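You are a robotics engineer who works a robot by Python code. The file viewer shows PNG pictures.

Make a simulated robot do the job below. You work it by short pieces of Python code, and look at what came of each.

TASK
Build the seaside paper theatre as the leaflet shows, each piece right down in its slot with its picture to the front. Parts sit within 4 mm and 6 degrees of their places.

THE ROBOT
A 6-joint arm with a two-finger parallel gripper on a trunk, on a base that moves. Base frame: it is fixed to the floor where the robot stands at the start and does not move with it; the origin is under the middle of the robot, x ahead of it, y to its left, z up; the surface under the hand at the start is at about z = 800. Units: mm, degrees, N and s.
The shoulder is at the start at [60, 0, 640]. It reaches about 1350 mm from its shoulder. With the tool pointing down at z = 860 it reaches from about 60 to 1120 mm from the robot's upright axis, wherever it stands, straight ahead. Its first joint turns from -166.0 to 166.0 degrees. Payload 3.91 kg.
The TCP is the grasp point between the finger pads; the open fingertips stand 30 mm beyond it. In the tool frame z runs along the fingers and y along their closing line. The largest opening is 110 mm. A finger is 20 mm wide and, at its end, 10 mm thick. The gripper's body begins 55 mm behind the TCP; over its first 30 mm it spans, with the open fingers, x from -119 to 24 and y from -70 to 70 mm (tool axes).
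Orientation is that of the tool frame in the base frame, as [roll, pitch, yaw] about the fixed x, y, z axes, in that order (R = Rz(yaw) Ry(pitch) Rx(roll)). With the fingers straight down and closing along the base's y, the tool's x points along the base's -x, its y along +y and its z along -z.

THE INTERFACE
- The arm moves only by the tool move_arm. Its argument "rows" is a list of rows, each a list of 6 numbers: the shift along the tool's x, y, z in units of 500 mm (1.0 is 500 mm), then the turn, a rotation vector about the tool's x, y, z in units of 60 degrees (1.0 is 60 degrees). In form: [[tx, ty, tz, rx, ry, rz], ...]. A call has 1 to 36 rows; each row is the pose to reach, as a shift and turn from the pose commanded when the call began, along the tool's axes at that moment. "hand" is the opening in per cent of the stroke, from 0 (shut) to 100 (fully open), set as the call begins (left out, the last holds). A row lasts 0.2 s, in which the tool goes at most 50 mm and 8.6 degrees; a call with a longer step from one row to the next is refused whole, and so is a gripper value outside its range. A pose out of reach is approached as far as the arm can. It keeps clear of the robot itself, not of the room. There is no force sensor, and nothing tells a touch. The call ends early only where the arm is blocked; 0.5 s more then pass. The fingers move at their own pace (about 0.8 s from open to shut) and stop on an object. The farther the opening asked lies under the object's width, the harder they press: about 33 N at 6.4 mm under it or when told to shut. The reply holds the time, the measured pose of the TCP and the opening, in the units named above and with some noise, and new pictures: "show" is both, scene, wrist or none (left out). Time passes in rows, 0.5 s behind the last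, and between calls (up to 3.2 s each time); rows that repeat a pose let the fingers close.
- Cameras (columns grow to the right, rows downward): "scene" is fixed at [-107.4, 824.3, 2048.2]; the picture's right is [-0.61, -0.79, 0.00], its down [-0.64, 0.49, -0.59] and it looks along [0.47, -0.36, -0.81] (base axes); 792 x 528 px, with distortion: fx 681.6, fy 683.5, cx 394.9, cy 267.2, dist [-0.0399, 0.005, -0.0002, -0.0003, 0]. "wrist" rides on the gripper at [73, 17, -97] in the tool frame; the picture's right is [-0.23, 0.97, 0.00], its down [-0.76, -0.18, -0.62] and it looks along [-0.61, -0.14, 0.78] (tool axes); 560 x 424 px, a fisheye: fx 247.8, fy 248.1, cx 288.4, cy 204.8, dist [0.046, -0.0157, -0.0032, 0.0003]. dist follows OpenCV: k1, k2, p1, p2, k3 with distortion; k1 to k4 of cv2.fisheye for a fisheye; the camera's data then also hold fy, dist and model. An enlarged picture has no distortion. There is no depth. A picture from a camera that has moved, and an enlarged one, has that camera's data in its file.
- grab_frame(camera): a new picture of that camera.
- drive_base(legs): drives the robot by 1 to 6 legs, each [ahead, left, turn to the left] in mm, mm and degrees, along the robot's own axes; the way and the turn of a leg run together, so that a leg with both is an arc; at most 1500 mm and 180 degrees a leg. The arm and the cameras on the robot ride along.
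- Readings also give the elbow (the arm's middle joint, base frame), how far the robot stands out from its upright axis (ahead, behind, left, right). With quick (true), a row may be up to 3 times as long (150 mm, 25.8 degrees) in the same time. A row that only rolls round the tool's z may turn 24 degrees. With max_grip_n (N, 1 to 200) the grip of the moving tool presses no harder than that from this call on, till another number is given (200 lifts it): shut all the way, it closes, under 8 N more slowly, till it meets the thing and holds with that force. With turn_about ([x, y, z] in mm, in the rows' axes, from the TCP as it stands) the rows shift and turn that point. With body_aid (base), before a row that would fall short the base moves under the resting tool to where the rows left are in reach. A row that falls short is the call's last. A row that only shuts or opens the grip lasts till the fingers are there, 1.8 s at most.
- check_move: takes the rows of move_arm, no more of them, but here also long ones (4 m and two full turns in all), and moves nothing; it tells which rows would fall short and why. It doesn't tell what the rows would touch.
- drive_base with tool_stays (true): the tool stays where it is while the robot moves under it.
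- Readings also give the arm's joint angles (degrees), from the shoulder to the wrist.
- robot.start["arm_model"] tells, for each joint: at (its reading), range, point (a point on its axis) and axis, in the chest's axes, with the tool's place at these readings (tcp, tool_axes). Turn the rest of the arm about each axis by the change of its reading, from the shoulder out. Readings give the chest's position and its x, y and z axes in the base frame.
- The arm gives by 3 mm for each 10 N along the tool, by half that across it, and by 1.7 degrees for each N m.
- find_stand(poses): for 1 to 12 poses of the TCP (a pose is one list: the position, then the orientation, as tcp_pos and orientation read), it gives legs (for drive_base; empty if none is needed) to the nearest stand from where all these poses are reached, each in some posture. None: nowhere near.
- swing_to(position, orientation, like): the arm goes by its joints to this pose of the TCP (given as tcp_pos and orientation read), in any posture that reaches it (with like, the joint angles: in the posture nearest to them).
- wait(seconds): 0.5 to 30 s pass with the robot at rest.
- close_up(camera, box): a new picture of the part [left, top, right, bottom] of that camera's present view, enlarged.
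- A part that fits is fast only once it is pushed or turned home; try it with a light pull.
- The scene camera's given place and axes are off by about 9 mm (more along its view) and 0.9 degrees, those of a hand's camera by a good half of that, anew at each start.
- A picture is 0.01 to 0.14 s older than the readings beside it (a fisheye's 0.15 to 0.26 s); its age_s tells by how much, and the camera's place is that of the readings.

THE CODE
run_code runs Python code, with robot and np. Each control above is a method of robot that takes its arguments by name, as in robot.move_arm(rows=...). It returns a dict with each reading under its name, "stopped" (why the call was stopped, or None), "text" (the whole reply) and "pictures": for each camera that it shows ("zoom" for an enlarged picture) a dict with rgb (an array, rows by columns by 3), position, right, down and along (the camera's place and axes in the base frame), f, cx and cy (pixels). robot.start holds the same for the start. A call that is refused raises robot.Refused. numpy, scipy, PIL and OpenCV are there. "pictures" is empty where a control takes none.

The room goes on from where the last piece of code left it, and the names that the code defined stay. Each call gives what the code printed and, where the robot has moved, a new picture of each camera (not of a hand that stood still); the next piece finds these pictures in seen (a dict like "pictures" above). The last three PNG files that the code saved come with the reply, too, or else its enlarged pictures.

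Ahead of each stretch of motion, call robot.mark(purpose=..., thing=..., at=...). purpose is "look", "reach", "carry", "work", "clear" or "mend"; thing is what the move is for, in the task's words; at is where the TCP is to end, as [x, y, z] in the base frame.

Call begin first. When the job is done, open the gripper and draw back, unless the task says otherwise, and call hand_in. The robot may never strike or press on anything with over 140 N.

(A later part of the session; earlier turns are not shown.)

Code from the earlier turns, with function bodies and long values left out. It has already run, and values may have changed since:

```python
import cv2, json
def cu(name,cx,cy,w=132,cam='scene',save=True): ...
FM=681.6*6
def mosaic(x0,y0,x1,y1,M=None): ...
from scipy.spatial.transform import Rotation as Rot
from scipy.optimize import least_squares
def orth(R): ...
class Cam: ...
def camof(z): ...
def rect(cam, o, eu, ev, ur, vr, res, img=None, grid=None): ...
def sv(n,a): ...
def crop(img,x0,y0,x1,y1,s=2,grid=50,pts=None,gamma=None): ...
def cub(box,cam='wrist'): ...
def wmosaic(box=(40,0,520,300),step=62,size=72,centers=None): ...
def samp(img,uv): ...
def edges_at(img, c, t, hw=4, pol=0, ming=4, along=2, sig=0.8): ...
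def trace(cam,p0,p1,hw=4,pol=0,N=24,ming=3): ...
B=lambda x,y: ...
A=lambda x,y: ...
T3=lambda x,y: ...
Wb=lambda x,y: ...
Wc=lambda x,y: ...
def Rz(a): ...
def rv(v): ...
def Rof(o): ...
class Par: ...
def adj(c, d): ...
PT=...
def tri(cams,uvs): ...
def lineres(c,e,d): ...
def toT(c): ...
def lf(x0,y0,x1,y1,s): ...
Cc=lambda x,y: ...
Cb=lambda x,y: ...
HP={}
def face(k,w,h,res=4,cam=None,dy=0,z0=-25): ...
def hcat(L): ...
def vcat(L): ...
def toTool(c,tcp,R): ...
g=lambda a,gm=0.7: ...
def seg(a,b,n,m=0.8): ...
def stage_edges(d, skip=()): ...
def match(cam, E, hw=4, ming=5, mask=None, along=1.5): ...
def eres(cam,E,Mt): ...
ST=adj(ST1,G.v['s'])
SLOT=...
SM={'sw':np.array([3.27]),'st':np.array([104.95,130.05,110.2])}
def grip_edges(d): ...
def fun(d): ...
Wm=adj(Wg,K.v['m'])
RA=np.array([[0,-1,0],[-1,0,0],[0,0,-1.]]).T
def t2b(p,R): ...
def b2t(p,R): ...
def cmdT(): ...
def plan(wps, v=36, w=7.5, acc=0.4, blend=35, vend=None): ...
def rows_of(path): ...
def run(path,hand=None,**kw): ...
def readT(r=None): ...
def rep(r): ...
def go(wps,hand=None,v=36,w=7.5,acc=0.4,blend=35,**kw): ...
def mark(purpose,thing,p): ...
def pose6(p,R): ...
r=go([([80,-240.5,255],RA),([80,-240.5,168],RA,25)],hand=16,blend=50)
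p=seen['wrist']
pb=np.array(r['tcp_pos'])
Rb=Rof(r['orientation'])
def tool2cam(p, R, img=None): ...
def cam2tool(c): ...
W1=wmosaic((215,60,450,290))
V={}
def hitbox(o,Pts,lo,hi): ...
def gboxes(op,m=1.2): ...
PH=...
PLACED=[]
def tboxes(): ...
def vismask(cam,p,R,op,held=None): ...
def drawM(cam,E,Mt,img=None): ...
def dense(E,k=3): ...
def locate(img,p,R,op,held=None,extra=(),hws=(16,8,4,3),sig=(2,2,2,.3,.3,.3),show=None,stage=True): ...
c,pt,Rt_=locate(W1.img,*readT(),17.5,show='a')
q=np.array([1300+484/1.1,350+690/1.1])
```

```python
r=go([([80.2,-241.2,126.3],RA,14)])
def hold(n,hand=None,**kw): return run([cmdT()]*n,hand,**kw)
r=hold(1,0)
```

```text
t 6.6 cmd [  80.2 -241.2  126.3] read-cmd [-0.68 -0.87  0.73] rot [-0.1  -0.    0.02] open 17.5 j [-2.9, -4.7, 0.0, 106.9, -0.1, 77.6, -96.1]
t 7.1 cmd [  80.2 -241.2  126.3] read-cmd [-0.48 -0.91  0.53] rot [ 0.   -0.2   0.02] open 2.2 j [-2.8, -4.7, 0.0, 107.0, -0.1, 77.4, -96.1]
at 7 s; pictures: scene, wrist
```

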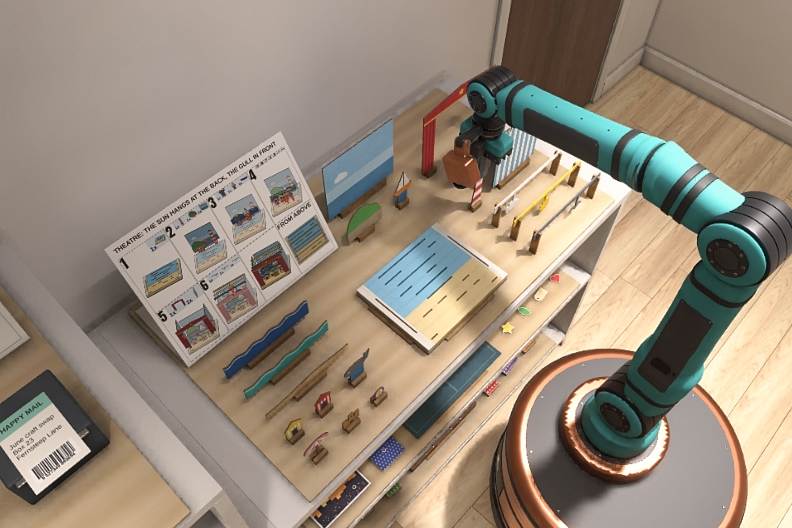

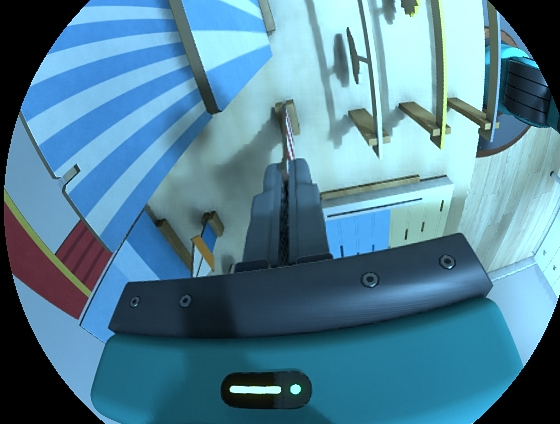

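```python
W2=wmosaic((250,85,460,270))
c,pt,Rt_=locate(W2.img,*readT(),2.2,show='a'); V['light_g']=(c,pt,Rt_,cmdT(),readT())
for k in V: print(k,'true-read',V[k][1]-V[k][4][0],Rot.from_matrix(V[k][2]@V[k][4][1].T).as_rotvec(degrees=True))
sv('b',g(crop(W2.img,1550,550,1950,1150,2.2)))
```

```text
n 238 inl 212 rms 0.4 sd [0.29 0.22 0.21 0.04 0.06 0.01] | tool [  79.77 -239.8   126.99] true-cmd [-0.43  1.4   0.69] rot [-0.24 -0.1   0.05]
light_h true-read [ 0.5   1.16 -0.6 ] [-0.06 -0.12 -0.04]
light_g true-read [0.05 2.31 0.16] [-0.24  0.1   0.03]
at 7 s; pictures: a.png, b.png
```

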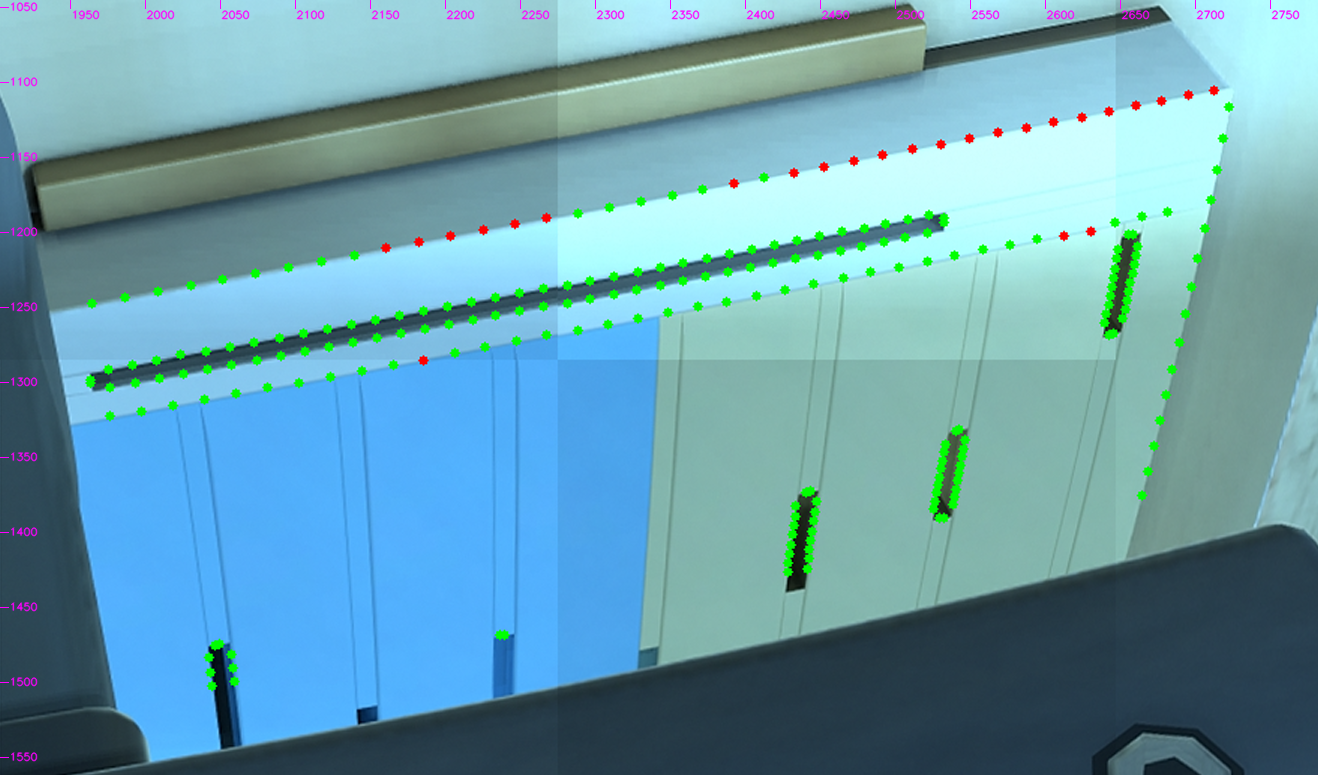

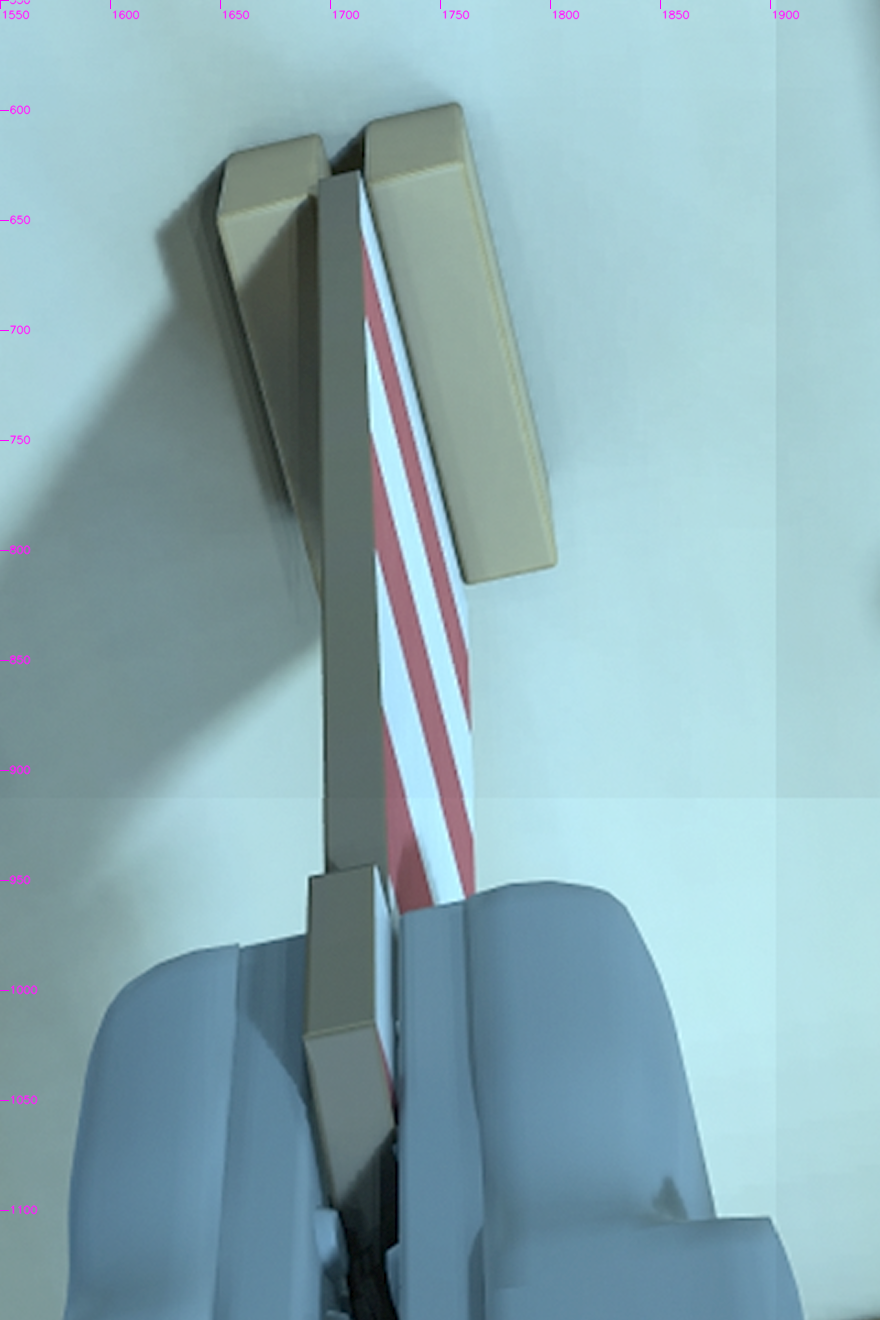

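```python
mark('carry','lighthouse',[70,-75,130])
r=go([([80.2,-241.2,178],RA,20,22),([70.2,-75,178],RA,36,20),([70.2,-75,155],RA,14)])
def smos(Pt,w=132):
    c=ST.proj(np.array(Pt,float))/6
    cx,cy=min(max(c[0],w/2+1),791-w/2),min(max(c[1],w/3+1),527-w/3)
    z=cu('tmp',cx,cy,w,save=False); s=z['f']/FM
    return Cam(ST.pos,ST.R,z['f'],z['cx'],z['cy'],z['rgb'])
S3=smos([70,-74,40]); W3=wmosaic((220,50,460,270))
c,pt,Rt_=locate(W3.img,*readT(),2.2,held=[([-18,-2.5,0],[18,2.5,150])],show='a')
sv('b',g(crop(W3.img,1550,550,1950,1150,2.2)))
q=S3.proj([70,-74,15]); sv('c',crop(S3.img,q[0]-110,q[1]-90,q[0]+110,q[1]+90,5))
```

```text
t 9.8 cmd [ 70.2 -75.  155. ] read-cmd [ 1.03 -0.34  0.13] rot [-0.1   0.1   0.02] open 2.2 j [-20.6, -5.1, 0.0, 104.3, -0.1, 80.7, -78.4]
n 773 inl 765 rms 0.27 sd [0.06 0.04 0.03 0.01 0.01 0.01] | tool [ 68.6  -73.88 157.04] true-cmd [-1.6   1.12  2.04] rot [-0.09 -0.15 -0.11]
at 10 s; pictures: scene, wrist, a.png, b.png, c.png
```

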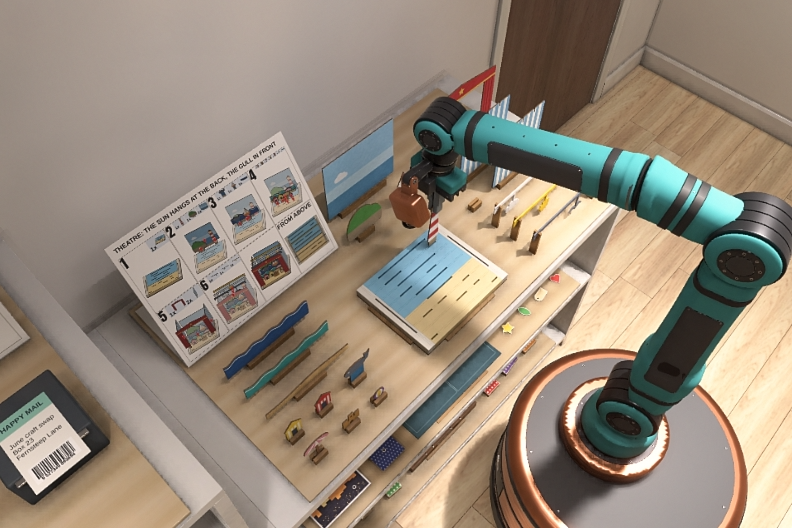

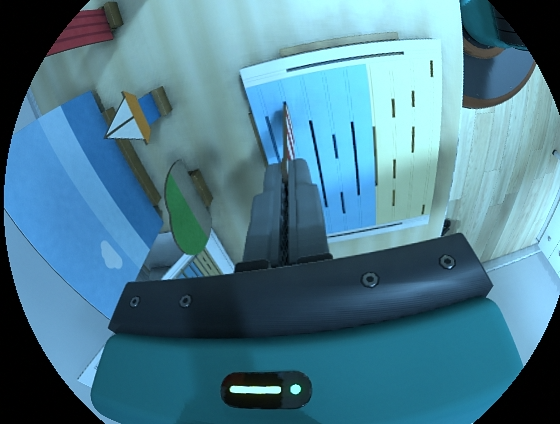

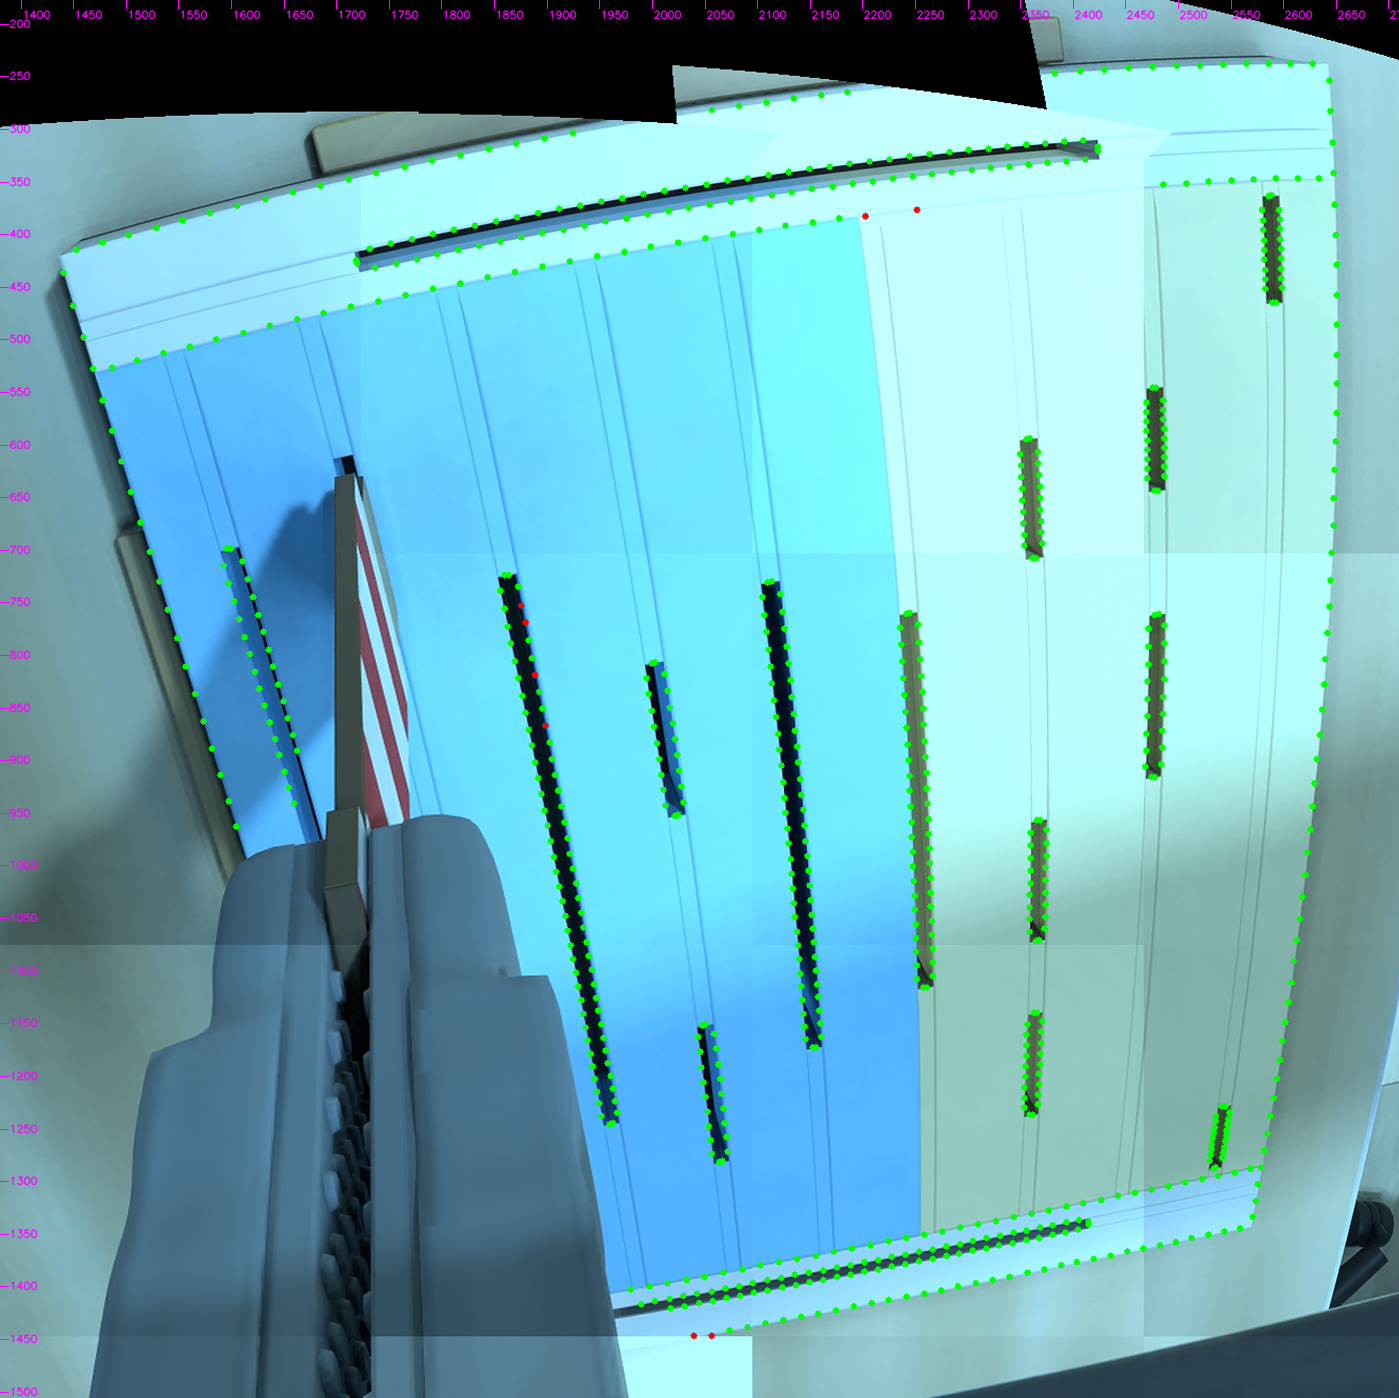

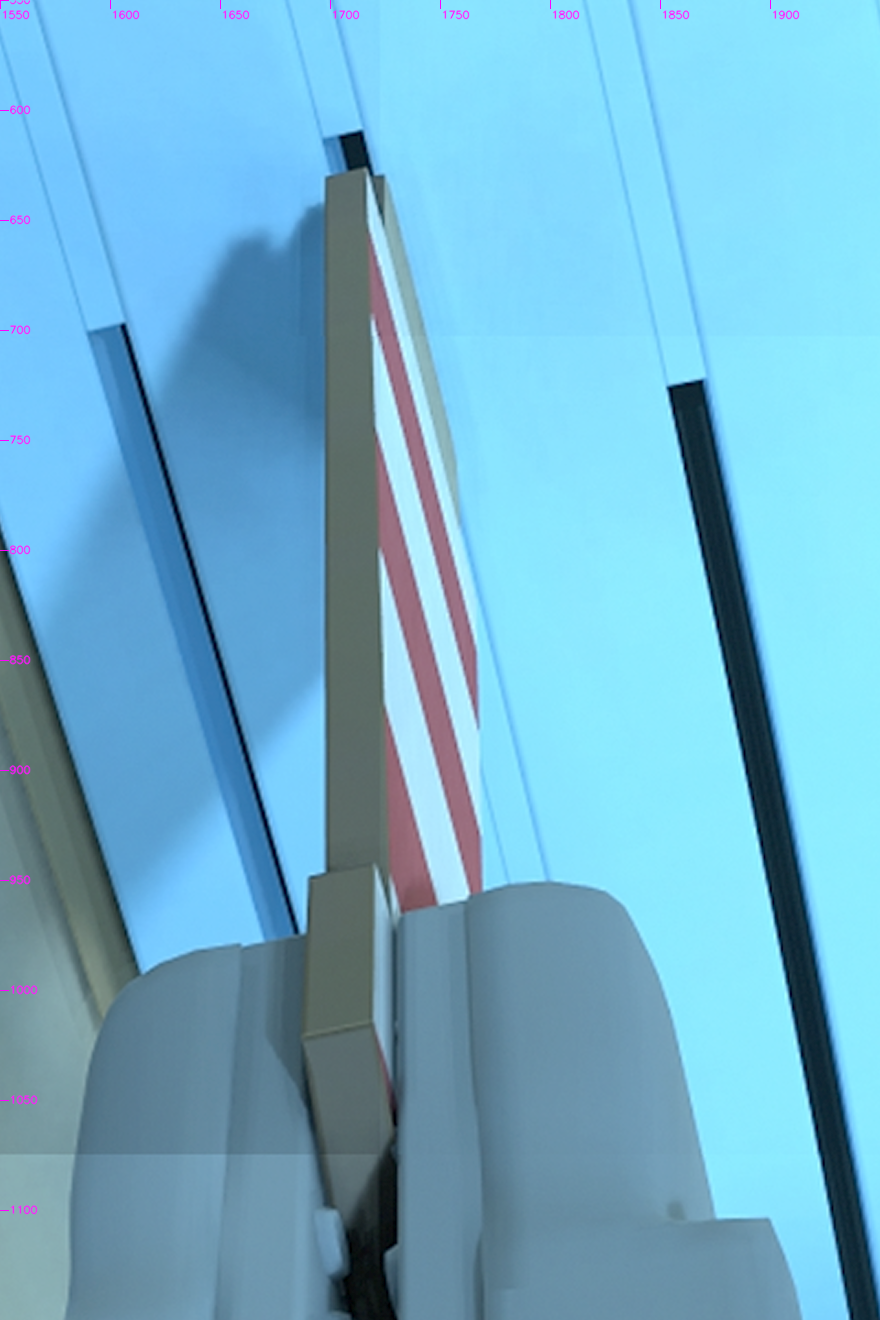

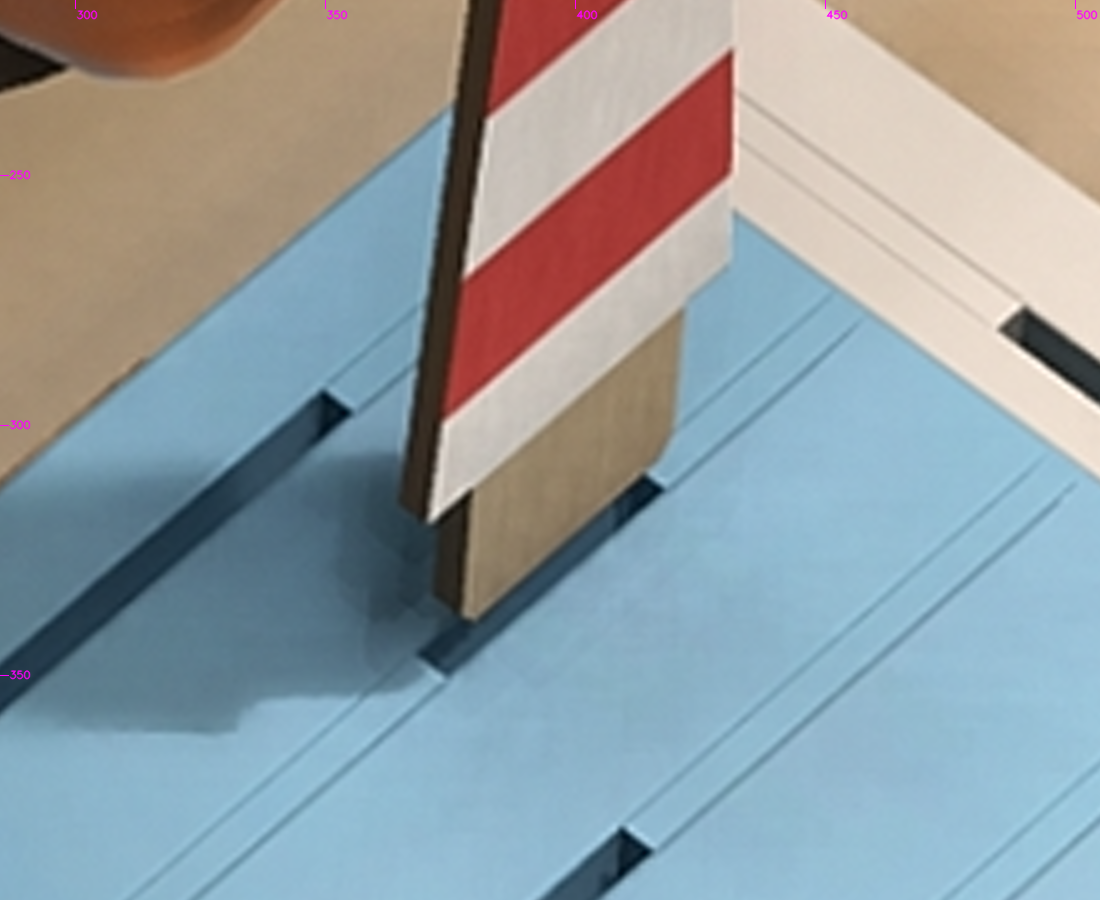

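```python
V['light_p']=(c,pt,Rt_,cmdT(),readT())
# piece frame: origin at tab-bottom centre, axes like T
def tab_edges(L,D=18,ch=2.0,t=1.5,sh=None,y0=0):
    h=L/2; n=int(np.clip(L/2,8,50))
    E=[('bot',)+seg([-t,y0-h+ch,0],[-t,y0+h-ch,0],n,1.0)+(None,),
       ('vR',)+seg([-t,y0-h,ch],[-t,y0-h,D],8,1.5)+(None,),('vL',)+seg([-t,y0+h,ch],[-t,y0+h,D],8,1.5)+(None,),
       ('vLb',)+seg([t,y0+h,ch],[t,y0+h,D-6],5,1.5)+(None,)]
    if sh: E.append(('sh',)+seg([-t,-sh,D],[-t,sh,D],int(np.clip(sh,8,50)),1.5)+(None,))
    return E
def xf(E,p,R): return [(k,q@R.T+p,t@R.T,None if o is None else R@o) for k,q,t,o in E]
def drawE(cam,E,x0,y0,x1,y1,s,gm=0.8):
    im=crop(cam.img,x0,y0,x1,y1,s,gamma=gm)
    for k,q,t,o in E:
        for a in cam.proj(q): cv2.circle(im,(int((a[0]-x0)*s*16),int((a[1]-y0)*s*16)),16,(255,0,0),-1,cv2.LINE_AA,4)
    return im
def showE(cam,E,m=30,size=900):
    q=np.concatenate([cam.proj(e[1]) for e in E if len(e[1])]); lo=q.min(0)-m; hi=q.max(0)+m
    return drawE(cam,E,lo[0],lo[1],hi[0],hi[1],min(7,size/max(hi-lo)))
p0=pt+Rt_@np.array([0.2,0,148.8]); print(p0)
E=xf(tab_edges(24,sh=16),p0,Rt_@RA.T)
sv('a',hcat([showE(S3,E),showE(c,E)]))
sv('b',g(rect(S3,[p0[0]-1.5,-74,0],[0,-1,0],[0,0,1],(-25,25),(0,40),18,grid=2)))
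```

```text
[ 68.98 -74.3    8.25]
at 10 s; pictures: a.png, b.png
```

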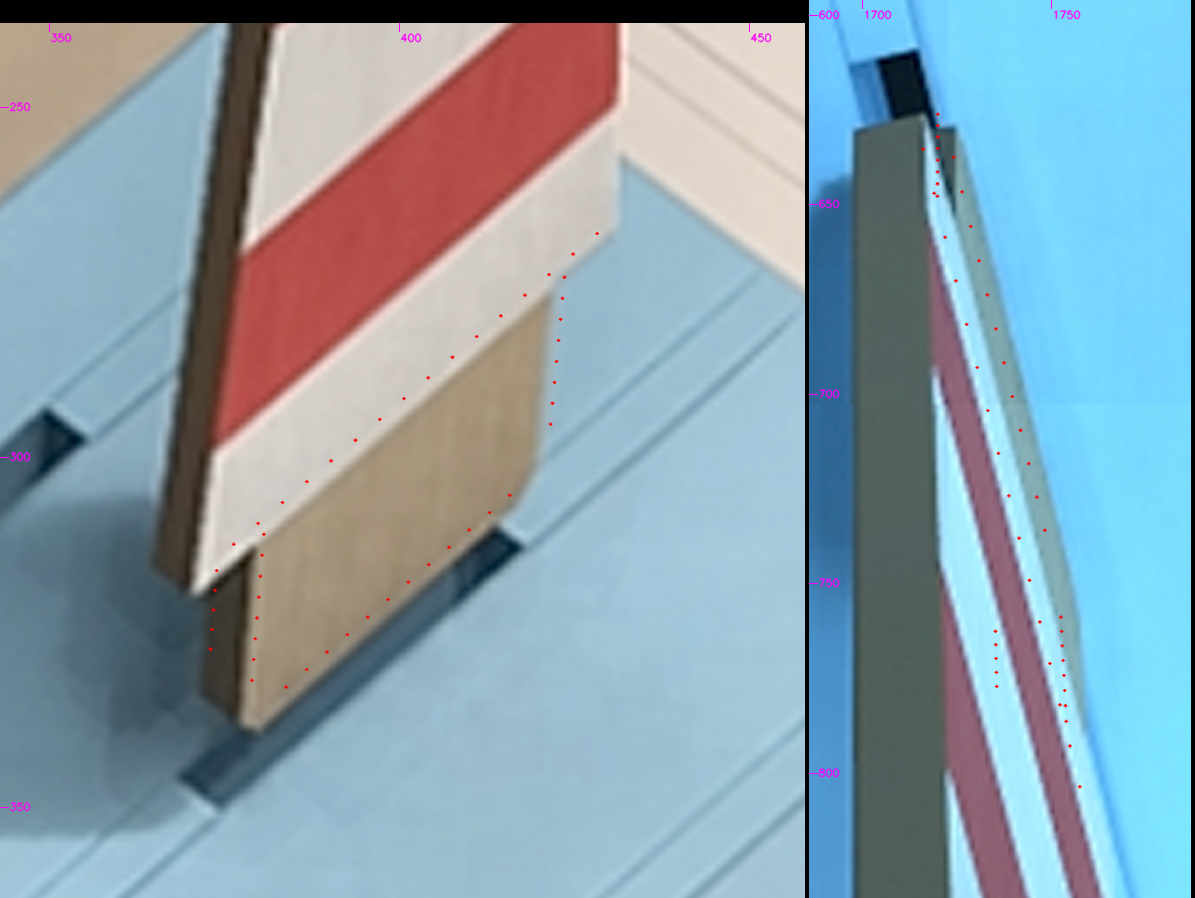

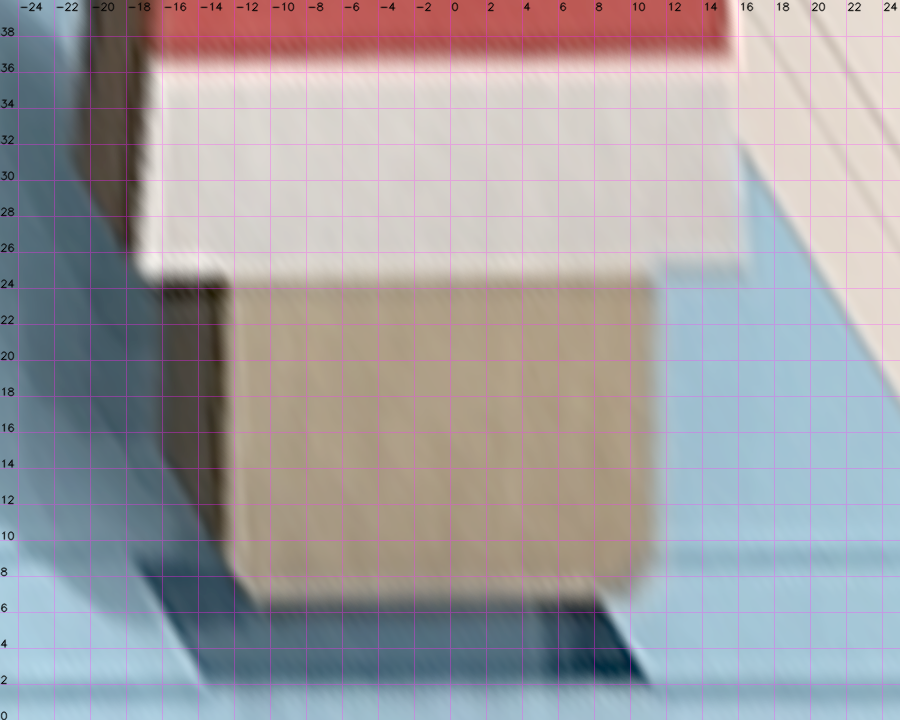

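```python
def fit_piece(views,p0,R0_,sig=(3,3,3,0.7,0.25,0.25),hws=(6,4,3,2.5),show=None,ming=3):
    # views: list of (cam, edges in piece frame, px sigma, mask or None)
    d=np.zeros(6); pose=lambda x:(p0+x[:3],rv(x[3:])@R0_)
    for hw in hws:
        Ms=[match(c,xf(E,*pose(d)),hw,ming,mk,along=1.5) for c,E,s,mk in views]
        def f(x):
            r=np.concatenate([eres(c,xf(E,*pose(x)),M)/max(s,hw/10) for (c,E,s,mk),M in zip(views,Ms)])
            return np.r_[np.sign(r)*np.sqrt(4*np.log1p(r*r/4)),x/np.array(sig)]
        o=least_squares(f,d); d=o.x
    p,R=pose(d); sd=np.sqrt(np.diag(np.linalg.inv(o.jac.T@o.jac)))
    for (c,E,s,mk),M in zip(views,Ms):
        Ex=xf(E,p,R); print('  ',' '.join('%s:%d %.2f/%.2f'%(Ex[m[0]][0],len(m[1]),np.median(eres(c,Ex,[m])),eres(c,Ex,[m]).std()) for m in M))
    print('piece',p,'rot',Rot.from_matrix(R).as_rotvec(degrees=True),'sd',sd)
    if show: sv(show,hcat([showE(c,xf(E,p,R),size=800) for c,E,s,mk in views]))
    return p,R
Es=tab_edges(24,sh=17); Ew=[e for e in Es if e[0] in('bot','sh')]+[('end',)+seg([-1.5,-17,18],[1.5,-17,18],3,0.6)+(None,),('nb',)+seg([1.5,-17,18],[1.5,-10,118],20,3)+(None,),('nf',)+seg([-1.5,-17,18],[-1.5,-10,118],20,3)+(None,)]
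pp,Rp=fit_piece([(S3,Es,0.3,None),(c,Ew,0.4,None)],p0+[-0.3,0.6,-1],Rt_@RA.T,show='a')
print('in tool',Rt_.T@(pp-pt))
```

```text
Traceback (most recent call last):
  File "code29", line 17, in <module>
    pp,Rp=fit_piece([(S3,Es,0.3,None),(c,Ew,0.4,None)],p0+[-0.3,0.6,-1],Rt_@RA.T,show='a')
          ~~~~~~~~~^^^^^^^^^^^^^^^^^^^^^^^^^^^^^^^^^^^^^^^^^^^^^^^^^^^^^^^^^^^^^^^^^^^^^^^
  File "code29", line 5, in fit_piece
    Ms=[match(c,xf(E,*pose(d)),hw,ming,mk,along=1.5) for c,E,s,mk in views]
        ~~~~~^^^^^^^^^^^^^^^^^^^^^^^^^^^^^^^^^^^^^^^
  File "code19", line 35, in match
    for dx,dy in ((1,1),(1,-1),(-1,1),(-1,-1)): ins&=cam.img[ci[:,1]+dy*(hw+5),ci[:,0]+dx*(hw+5)].max(1)>0
                                                     ~~~~~~~^^^^^^^^^^^^^^^^^^^^^^^^^^^^^^^^^^^^^
IndexError: arrays used as indices must be of integer (or boolean) type
at 10 s; pictures: none, as the robot has not moved
```

```python
def match(cam,E,hw=4,ming=5,mask=None,along=1.5):
    out=[]; Hh,Ww=cam.img.shape[:2]; hi=int(np.ceil(hw))
    for i,(k,p,t,o) in enumerate(E):
        if len(p)==0: continue
        c=cam.proj(p); tt=cam.proj(p+0.2*t)-c; tt/=np.linalg.norm(tt,axis=1,keepdims=True); n=np.stack([-tt[:,1],tt[:,0]],-1)
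        ins=(c[:,0]>hi+8)&(c[:,0]<Ww-hi-8)&(c[:,1]>hi+8)&(c[:,1]<Hh-hi-8)&(((p-cam.pos)@cam.R[2])>0)
        if mask is not None: ins&=mask(p)
        if ins.any():
            ci=np.clip(c.astype(int),hi+6,[Ww-hi-7,Hh-hi-7])
            for dx,dy in ((1,1),(1,-1),(-1,1),(-1,-1)): ins&=cam.img[ci[:,1]+dy*(hi+5),ci[:,0]+dx*(hi+5)].max(1)>0
        if not ins.any(): continue
        idx=np.where(ins)[0]
        pol=0 if o is None else int(np.sign(((cam.proj(p+0.2*o)-c)*n).sum(1)[idx].mean()))
        e,ok,b=edges_at(cam.img,c[idx],tt[idx],hw,pol,ming,along=along)
        if ok.any(): out.append((i,idx[ok],e[ok],n[idx][ok]))
    return out
pp,Rp=fit_piece([(S3,Es,0.3,None),(c,Ew,0.4,None)],p0+[-0.3,0.6,-1],Rt_@RA.T,hws=(3,3,2.5),show='a')
print('in tool',Rt_.T@(pp-pt))
```

```text
bot:12 -0.09/0.07 vR:8 0.10/0.13 vL:7 0.37/0.13 vLb:5 0.12/0.11 sh:17 -0.03/0.28
   bot:12 0.36/0.18 sh:17 0.18/0.15 end:3 -0.62/0.05 nb:20 0.03/0.24 nf:19 -0.16/0.65
piece [ 68.43 -72.78   7.95] rot [ 0.85 -0.19  0.54] sd [0.01 0.06 0.06 0.16 0.04 0.06]
in tool [ -1.32   0.55 149.1 ]
at 10 s; pictures: a.png
```

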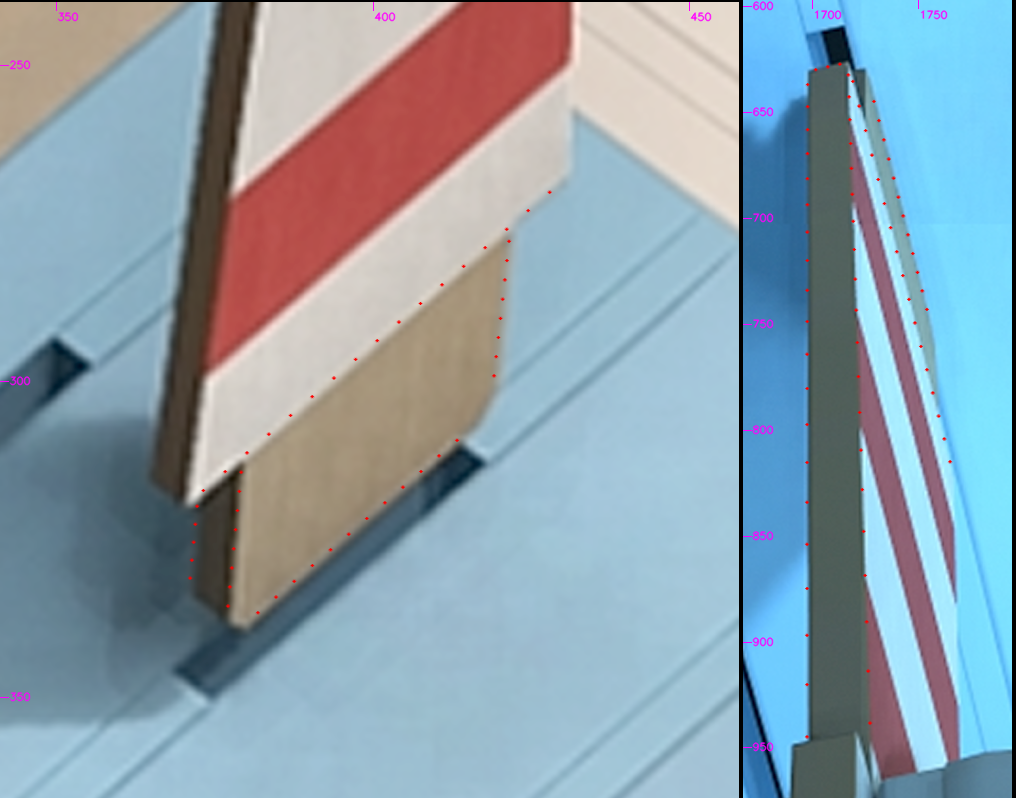

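```python
INT={'light':(Rt_.T@(pp-pt),Rt_.T@Rp)}
def nudge(d,rot=None,about=None,v=10,**kw):
    p,R=cmdT(); p2=p+np.array(d,float)
    if rot is not None:
        Q=rv(rot); R=Q@R
        if about is not None: p2=p2+(Q-np.eye(3))@(p-np.array(about))
    return go([(p2,R,v)],**kw)
r=nudge([1.57,-1.2,-6.0])
S3=smos([70,-74,40]); W3=wmosaic((250,60,450,250))
c,pt,Rt_=locate(W3.img,*readT(),2.2,held=[([-18,-2.5,0],[18,2.5,150])]); V['light_p2']=(c,pt,Rt_,cmdT(),readT())
pp,Rp=fit_piece([(S3,Es,0.3,None),(c,Ew[:3],0.4,None)],pt+Rt_@INT['light'][0],Rt_@RA.T,hws=(3,3,2.5),show='a')
print('in tool',Rt_.T@(pp-pt))
```

```text
t 10.6 cmd [ 71.77 -76.2  149.  ] read-cmd [-0.99  0.53 -0.57] rot [-0.1   0.1   0.02] open 2.2 j [-20.4, -4.9, 0.0, 104.8, -0.1, 80.0, -78.6]
n 740 inl 702 rms 0.21 sd [0.05 0.04 0.03 0.01 0.01 0.01] | tool [ 69.54 -75.05 150.82] true-cmd [-2.23  1.15  1.82] rot [-0.06 -0.21 -0.12]
   bot:12 0.58/0.11 vR:8 0.15/0.08 vL:7 0.05/0.07 vLb:5 -0.06/0.12 sh:17 -0.42/0.39
   bot:12 -0.14/0.25 sh:17 0.12/0.10 end:3 -1.30/0.79
piece [ 69.28 -73.74   1.33] rot [1.17 0.76 0.29] sd [0.02 0.07 0.08 0.26 0.07 0.08]
in tool [ -1.46   0.81 149.48]
at 11 s; pictures: scene, wrist, a.png
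```

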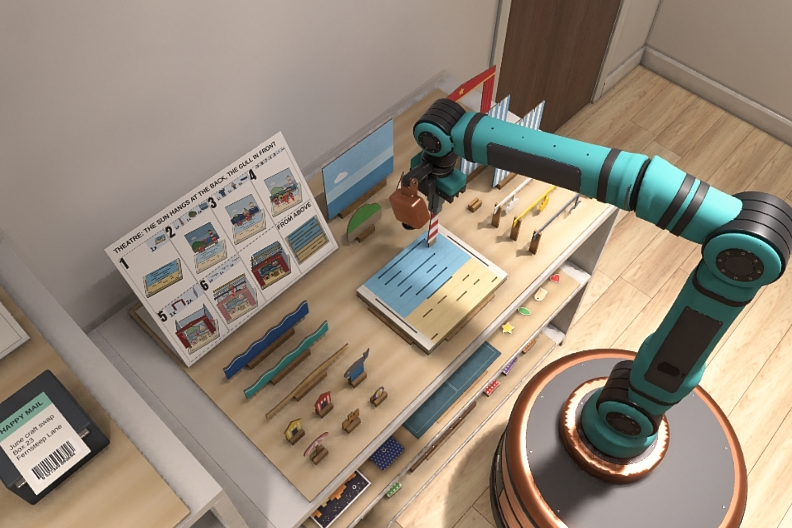

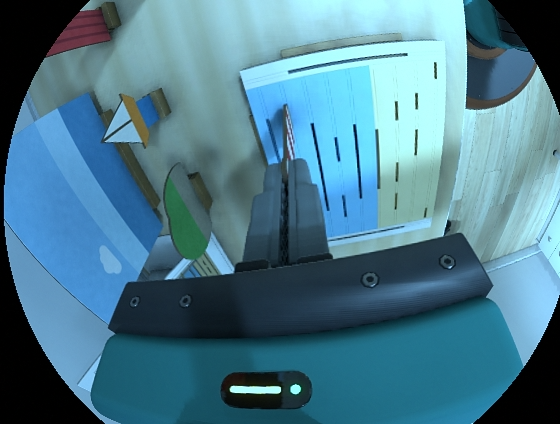

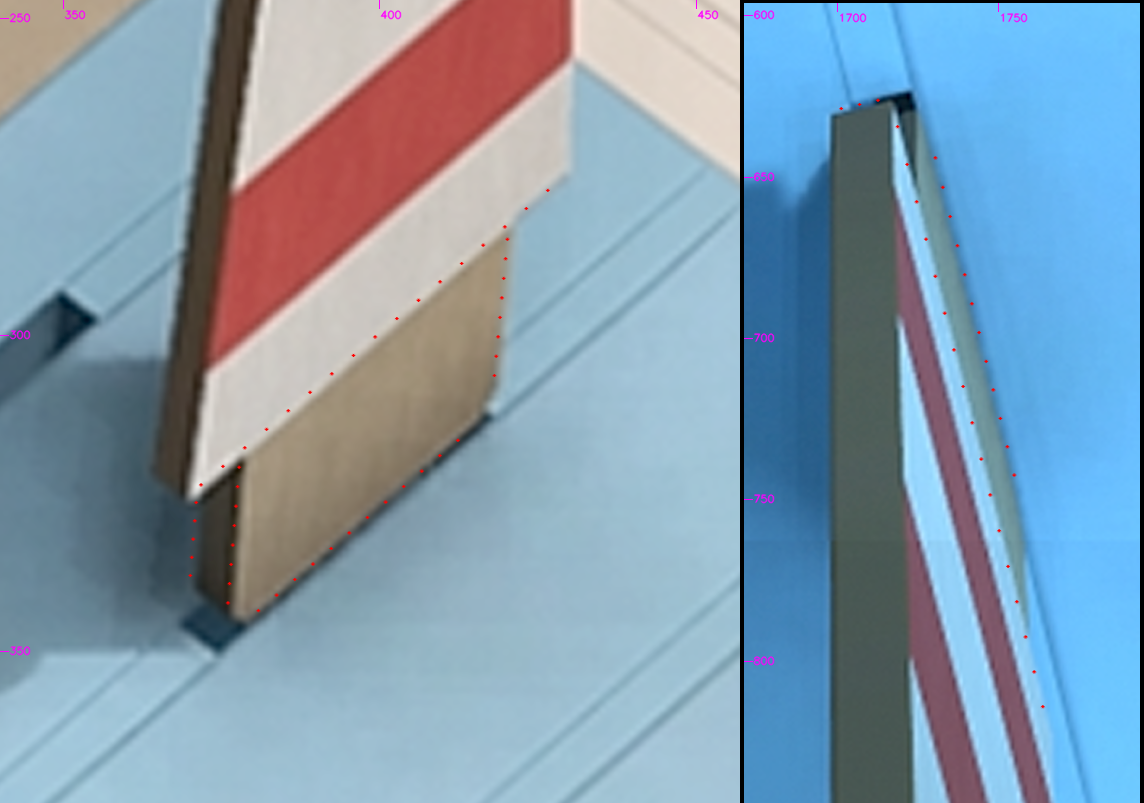

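```python
W4=wmosaic((250,60,450,250))
c,pt,Rt_=locate(W4.img,pt,Rt_,2.2,held=[([-18,-2.5,0],[18,2.5,150])])
pp=pt+Rt_@INT['light'][0]; Rp=Rt_@INT['light'][1]; print(pp)
S3=smos([70,-74,40])
sv('a',hcat([showE(S3,xf(Es,pp,Rp),size=800),showE(c,xf(Ew[:3],pp,Rp),size=900)]))
pp,Rp=fit_piece([(S3,Es,0.3,None),(c,Ew[1:],0.4,None)],pp,Rp,hws=(2.5,2.5))
```

```text
n 741 inl 707 rms 0.22 sd [0.05 0.04 0.03 0.01 0.01 0.01] | tool [ 69.52 -75.05 150.82] true-cmd [-2.25  1.15  1.82] rot [-0.06 -0.22 -0.12]
[ 69.54 -73.88   1.72]
   bot:12 1.46/0.05 vR:8 0.15/0.12 vL:7 0.16/0.12 vLb:5 -0.05/0.13 sh:17 -0.25/0.28
   sh:17 0.13/0.12 end:3 -1.46/0.76 nb:18 0.01/0.17 nf:18 -0.04/0.52
piece [ 69.55 -74.02   1.57] rot [ 0.55 -0.19  0.36] sd [0.02 0.06 0.09 0.19 0.04 0.06]
at 11 s; pictures: a.png
```

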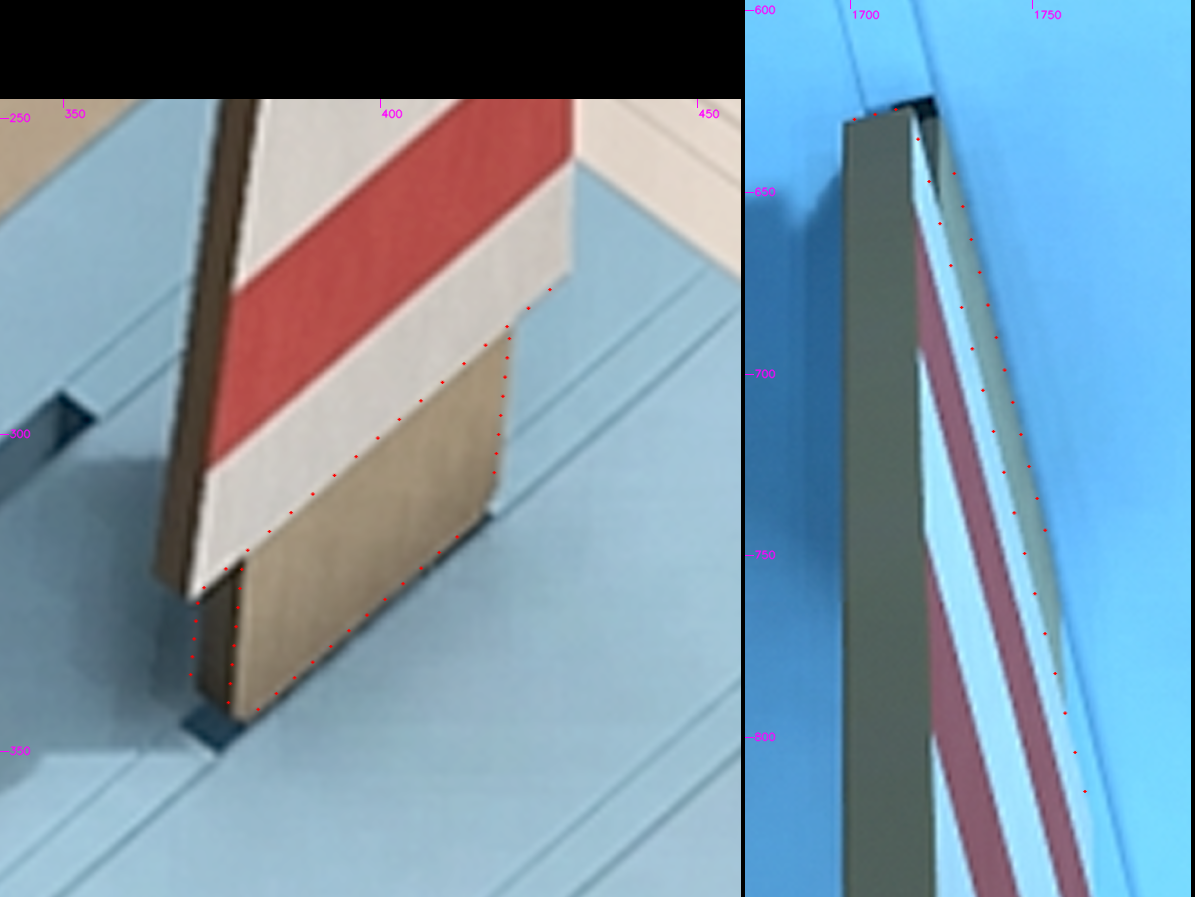

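```python
p,R=cmdT()
r=run([(p+[0.45,-0.05,-0.6],R),(p+[0.45,-0.05,-2.0],R),(p+[0.45,-0.05,-3.5],R),(p+[0.45,-0.05,-5.0],R)])
S3=smos([70,-74,40]); W4=wmosaic((250,60,450,250))
c,pt,Rt_=locate(W4.img,pt+[0.45,0,-5],Rt_,2.2,held=[([-18,-2.5,0],[18,2.5,150])])
pp=pt+Rt_@INT['light'][0]; Rp=Rt_@INT['light'][1]; print(pp)
sv('a',hcat([showE(S3,xf(Es,pp,Rp),size=800),showE(c,xf(Ew[:3],pp,Rp),size=900)]))
```

```text
t 11.7 cmd [ 72.22 -76.25 144.  ] read-cmd [-0.19  0.79 -1.07] rot [-0.    0.2   0.02] open 2.2 j [-20.3, -4.8, 0.0, 105.3, 0.0, 79.5, -78.7]
n 737 inl 700 rms 0.22 sd [0.05 0.03 0.03 0.01 0.01 0.01] | tool [ 69.98 -75.3  145.12] true-cmd [-2.24  0.95  1.12] rot [ 0.01 -0.25 -0.11]
[ 70.08 -73.96  -3.98]
at 12 s; pictures: scene, wrist, a.png
```

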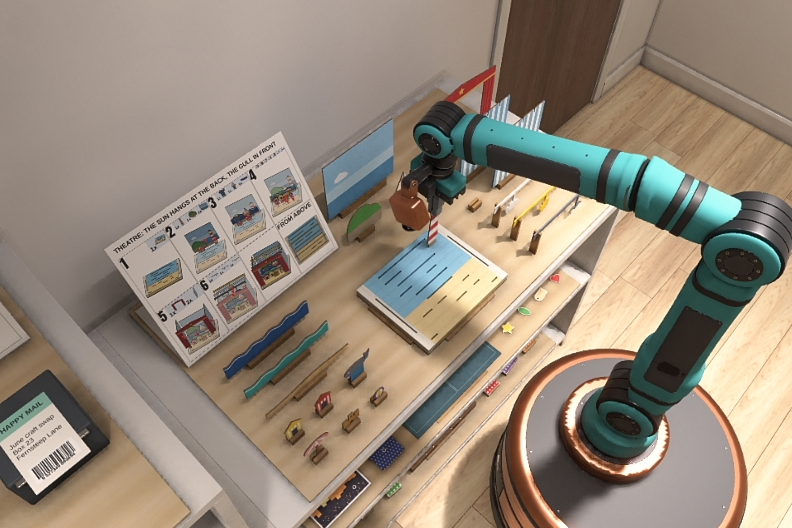

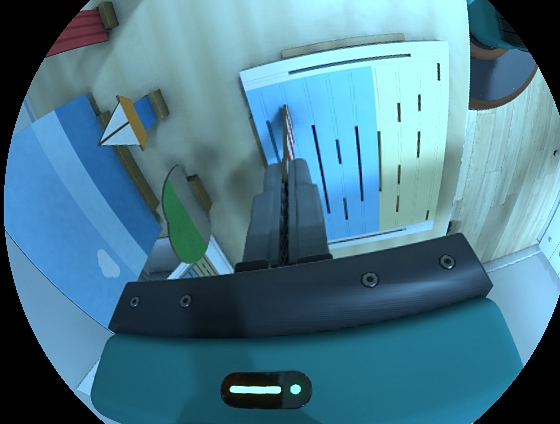

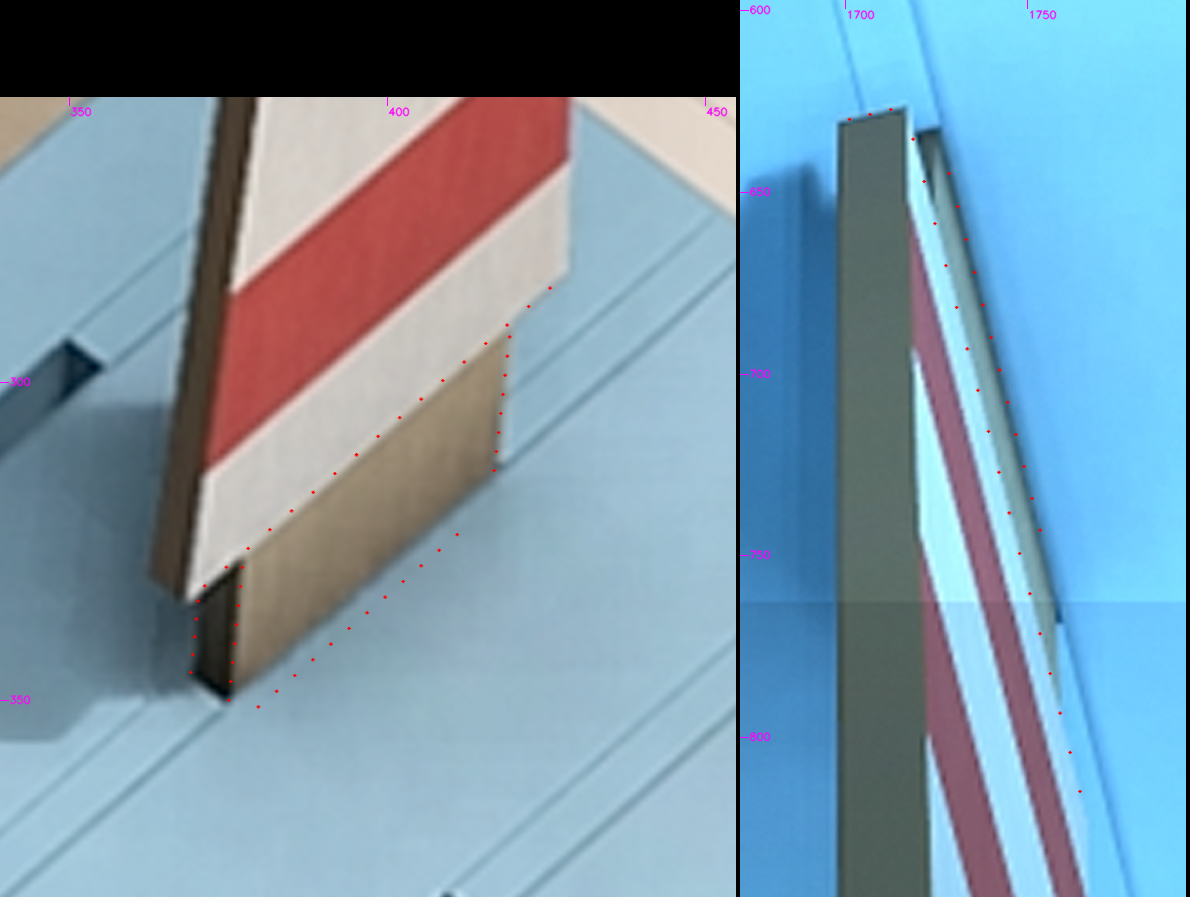

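```python
mark('work','lighthouse',[70,-75,130])
r=nudge([0,0,-17],v=5)
S3=smos([70,-74,40]); W4=wmosaic((250,60,450,250))
c,pt,Rt_=locate(W4.img,pt+[0,0,-14],Rt_,2.2,held=[([-18,-2.5,0],[18,2.5,150])])
pp=pt+Rt_@INT['light'][0]; Rp=Rt_@INT['light'][1]; print(pp)
sv('a',hcat([showE(S3,xf(Es,pp,Rp),size=800),showE(c,xf(Ew[:3],pp,Rp),size=900)]))
```

```text
t 12.9 cmd [ 72.22 -76.25 127.  ] read-cmd [-0.18  0.88  2.63] rot [-0.1   0.1   0.02] open 2.2 j [-20.4, -4.7, 0.0, 106.6, -0.1, 78.0, -78.6]
n 717 inl 698 rms 0.2 sd [0.05 0.03 0.03 0.01 0.01 0.01] | tool [ 70.66 -75.54 131.19] true-cmd [-1.56  0.71  4.19] rot [ 0.07 -0.12 -0.12]
[ 70.43 -74.03 -17.91]
at 13 s; pictures: scene, wrist, a.png
```

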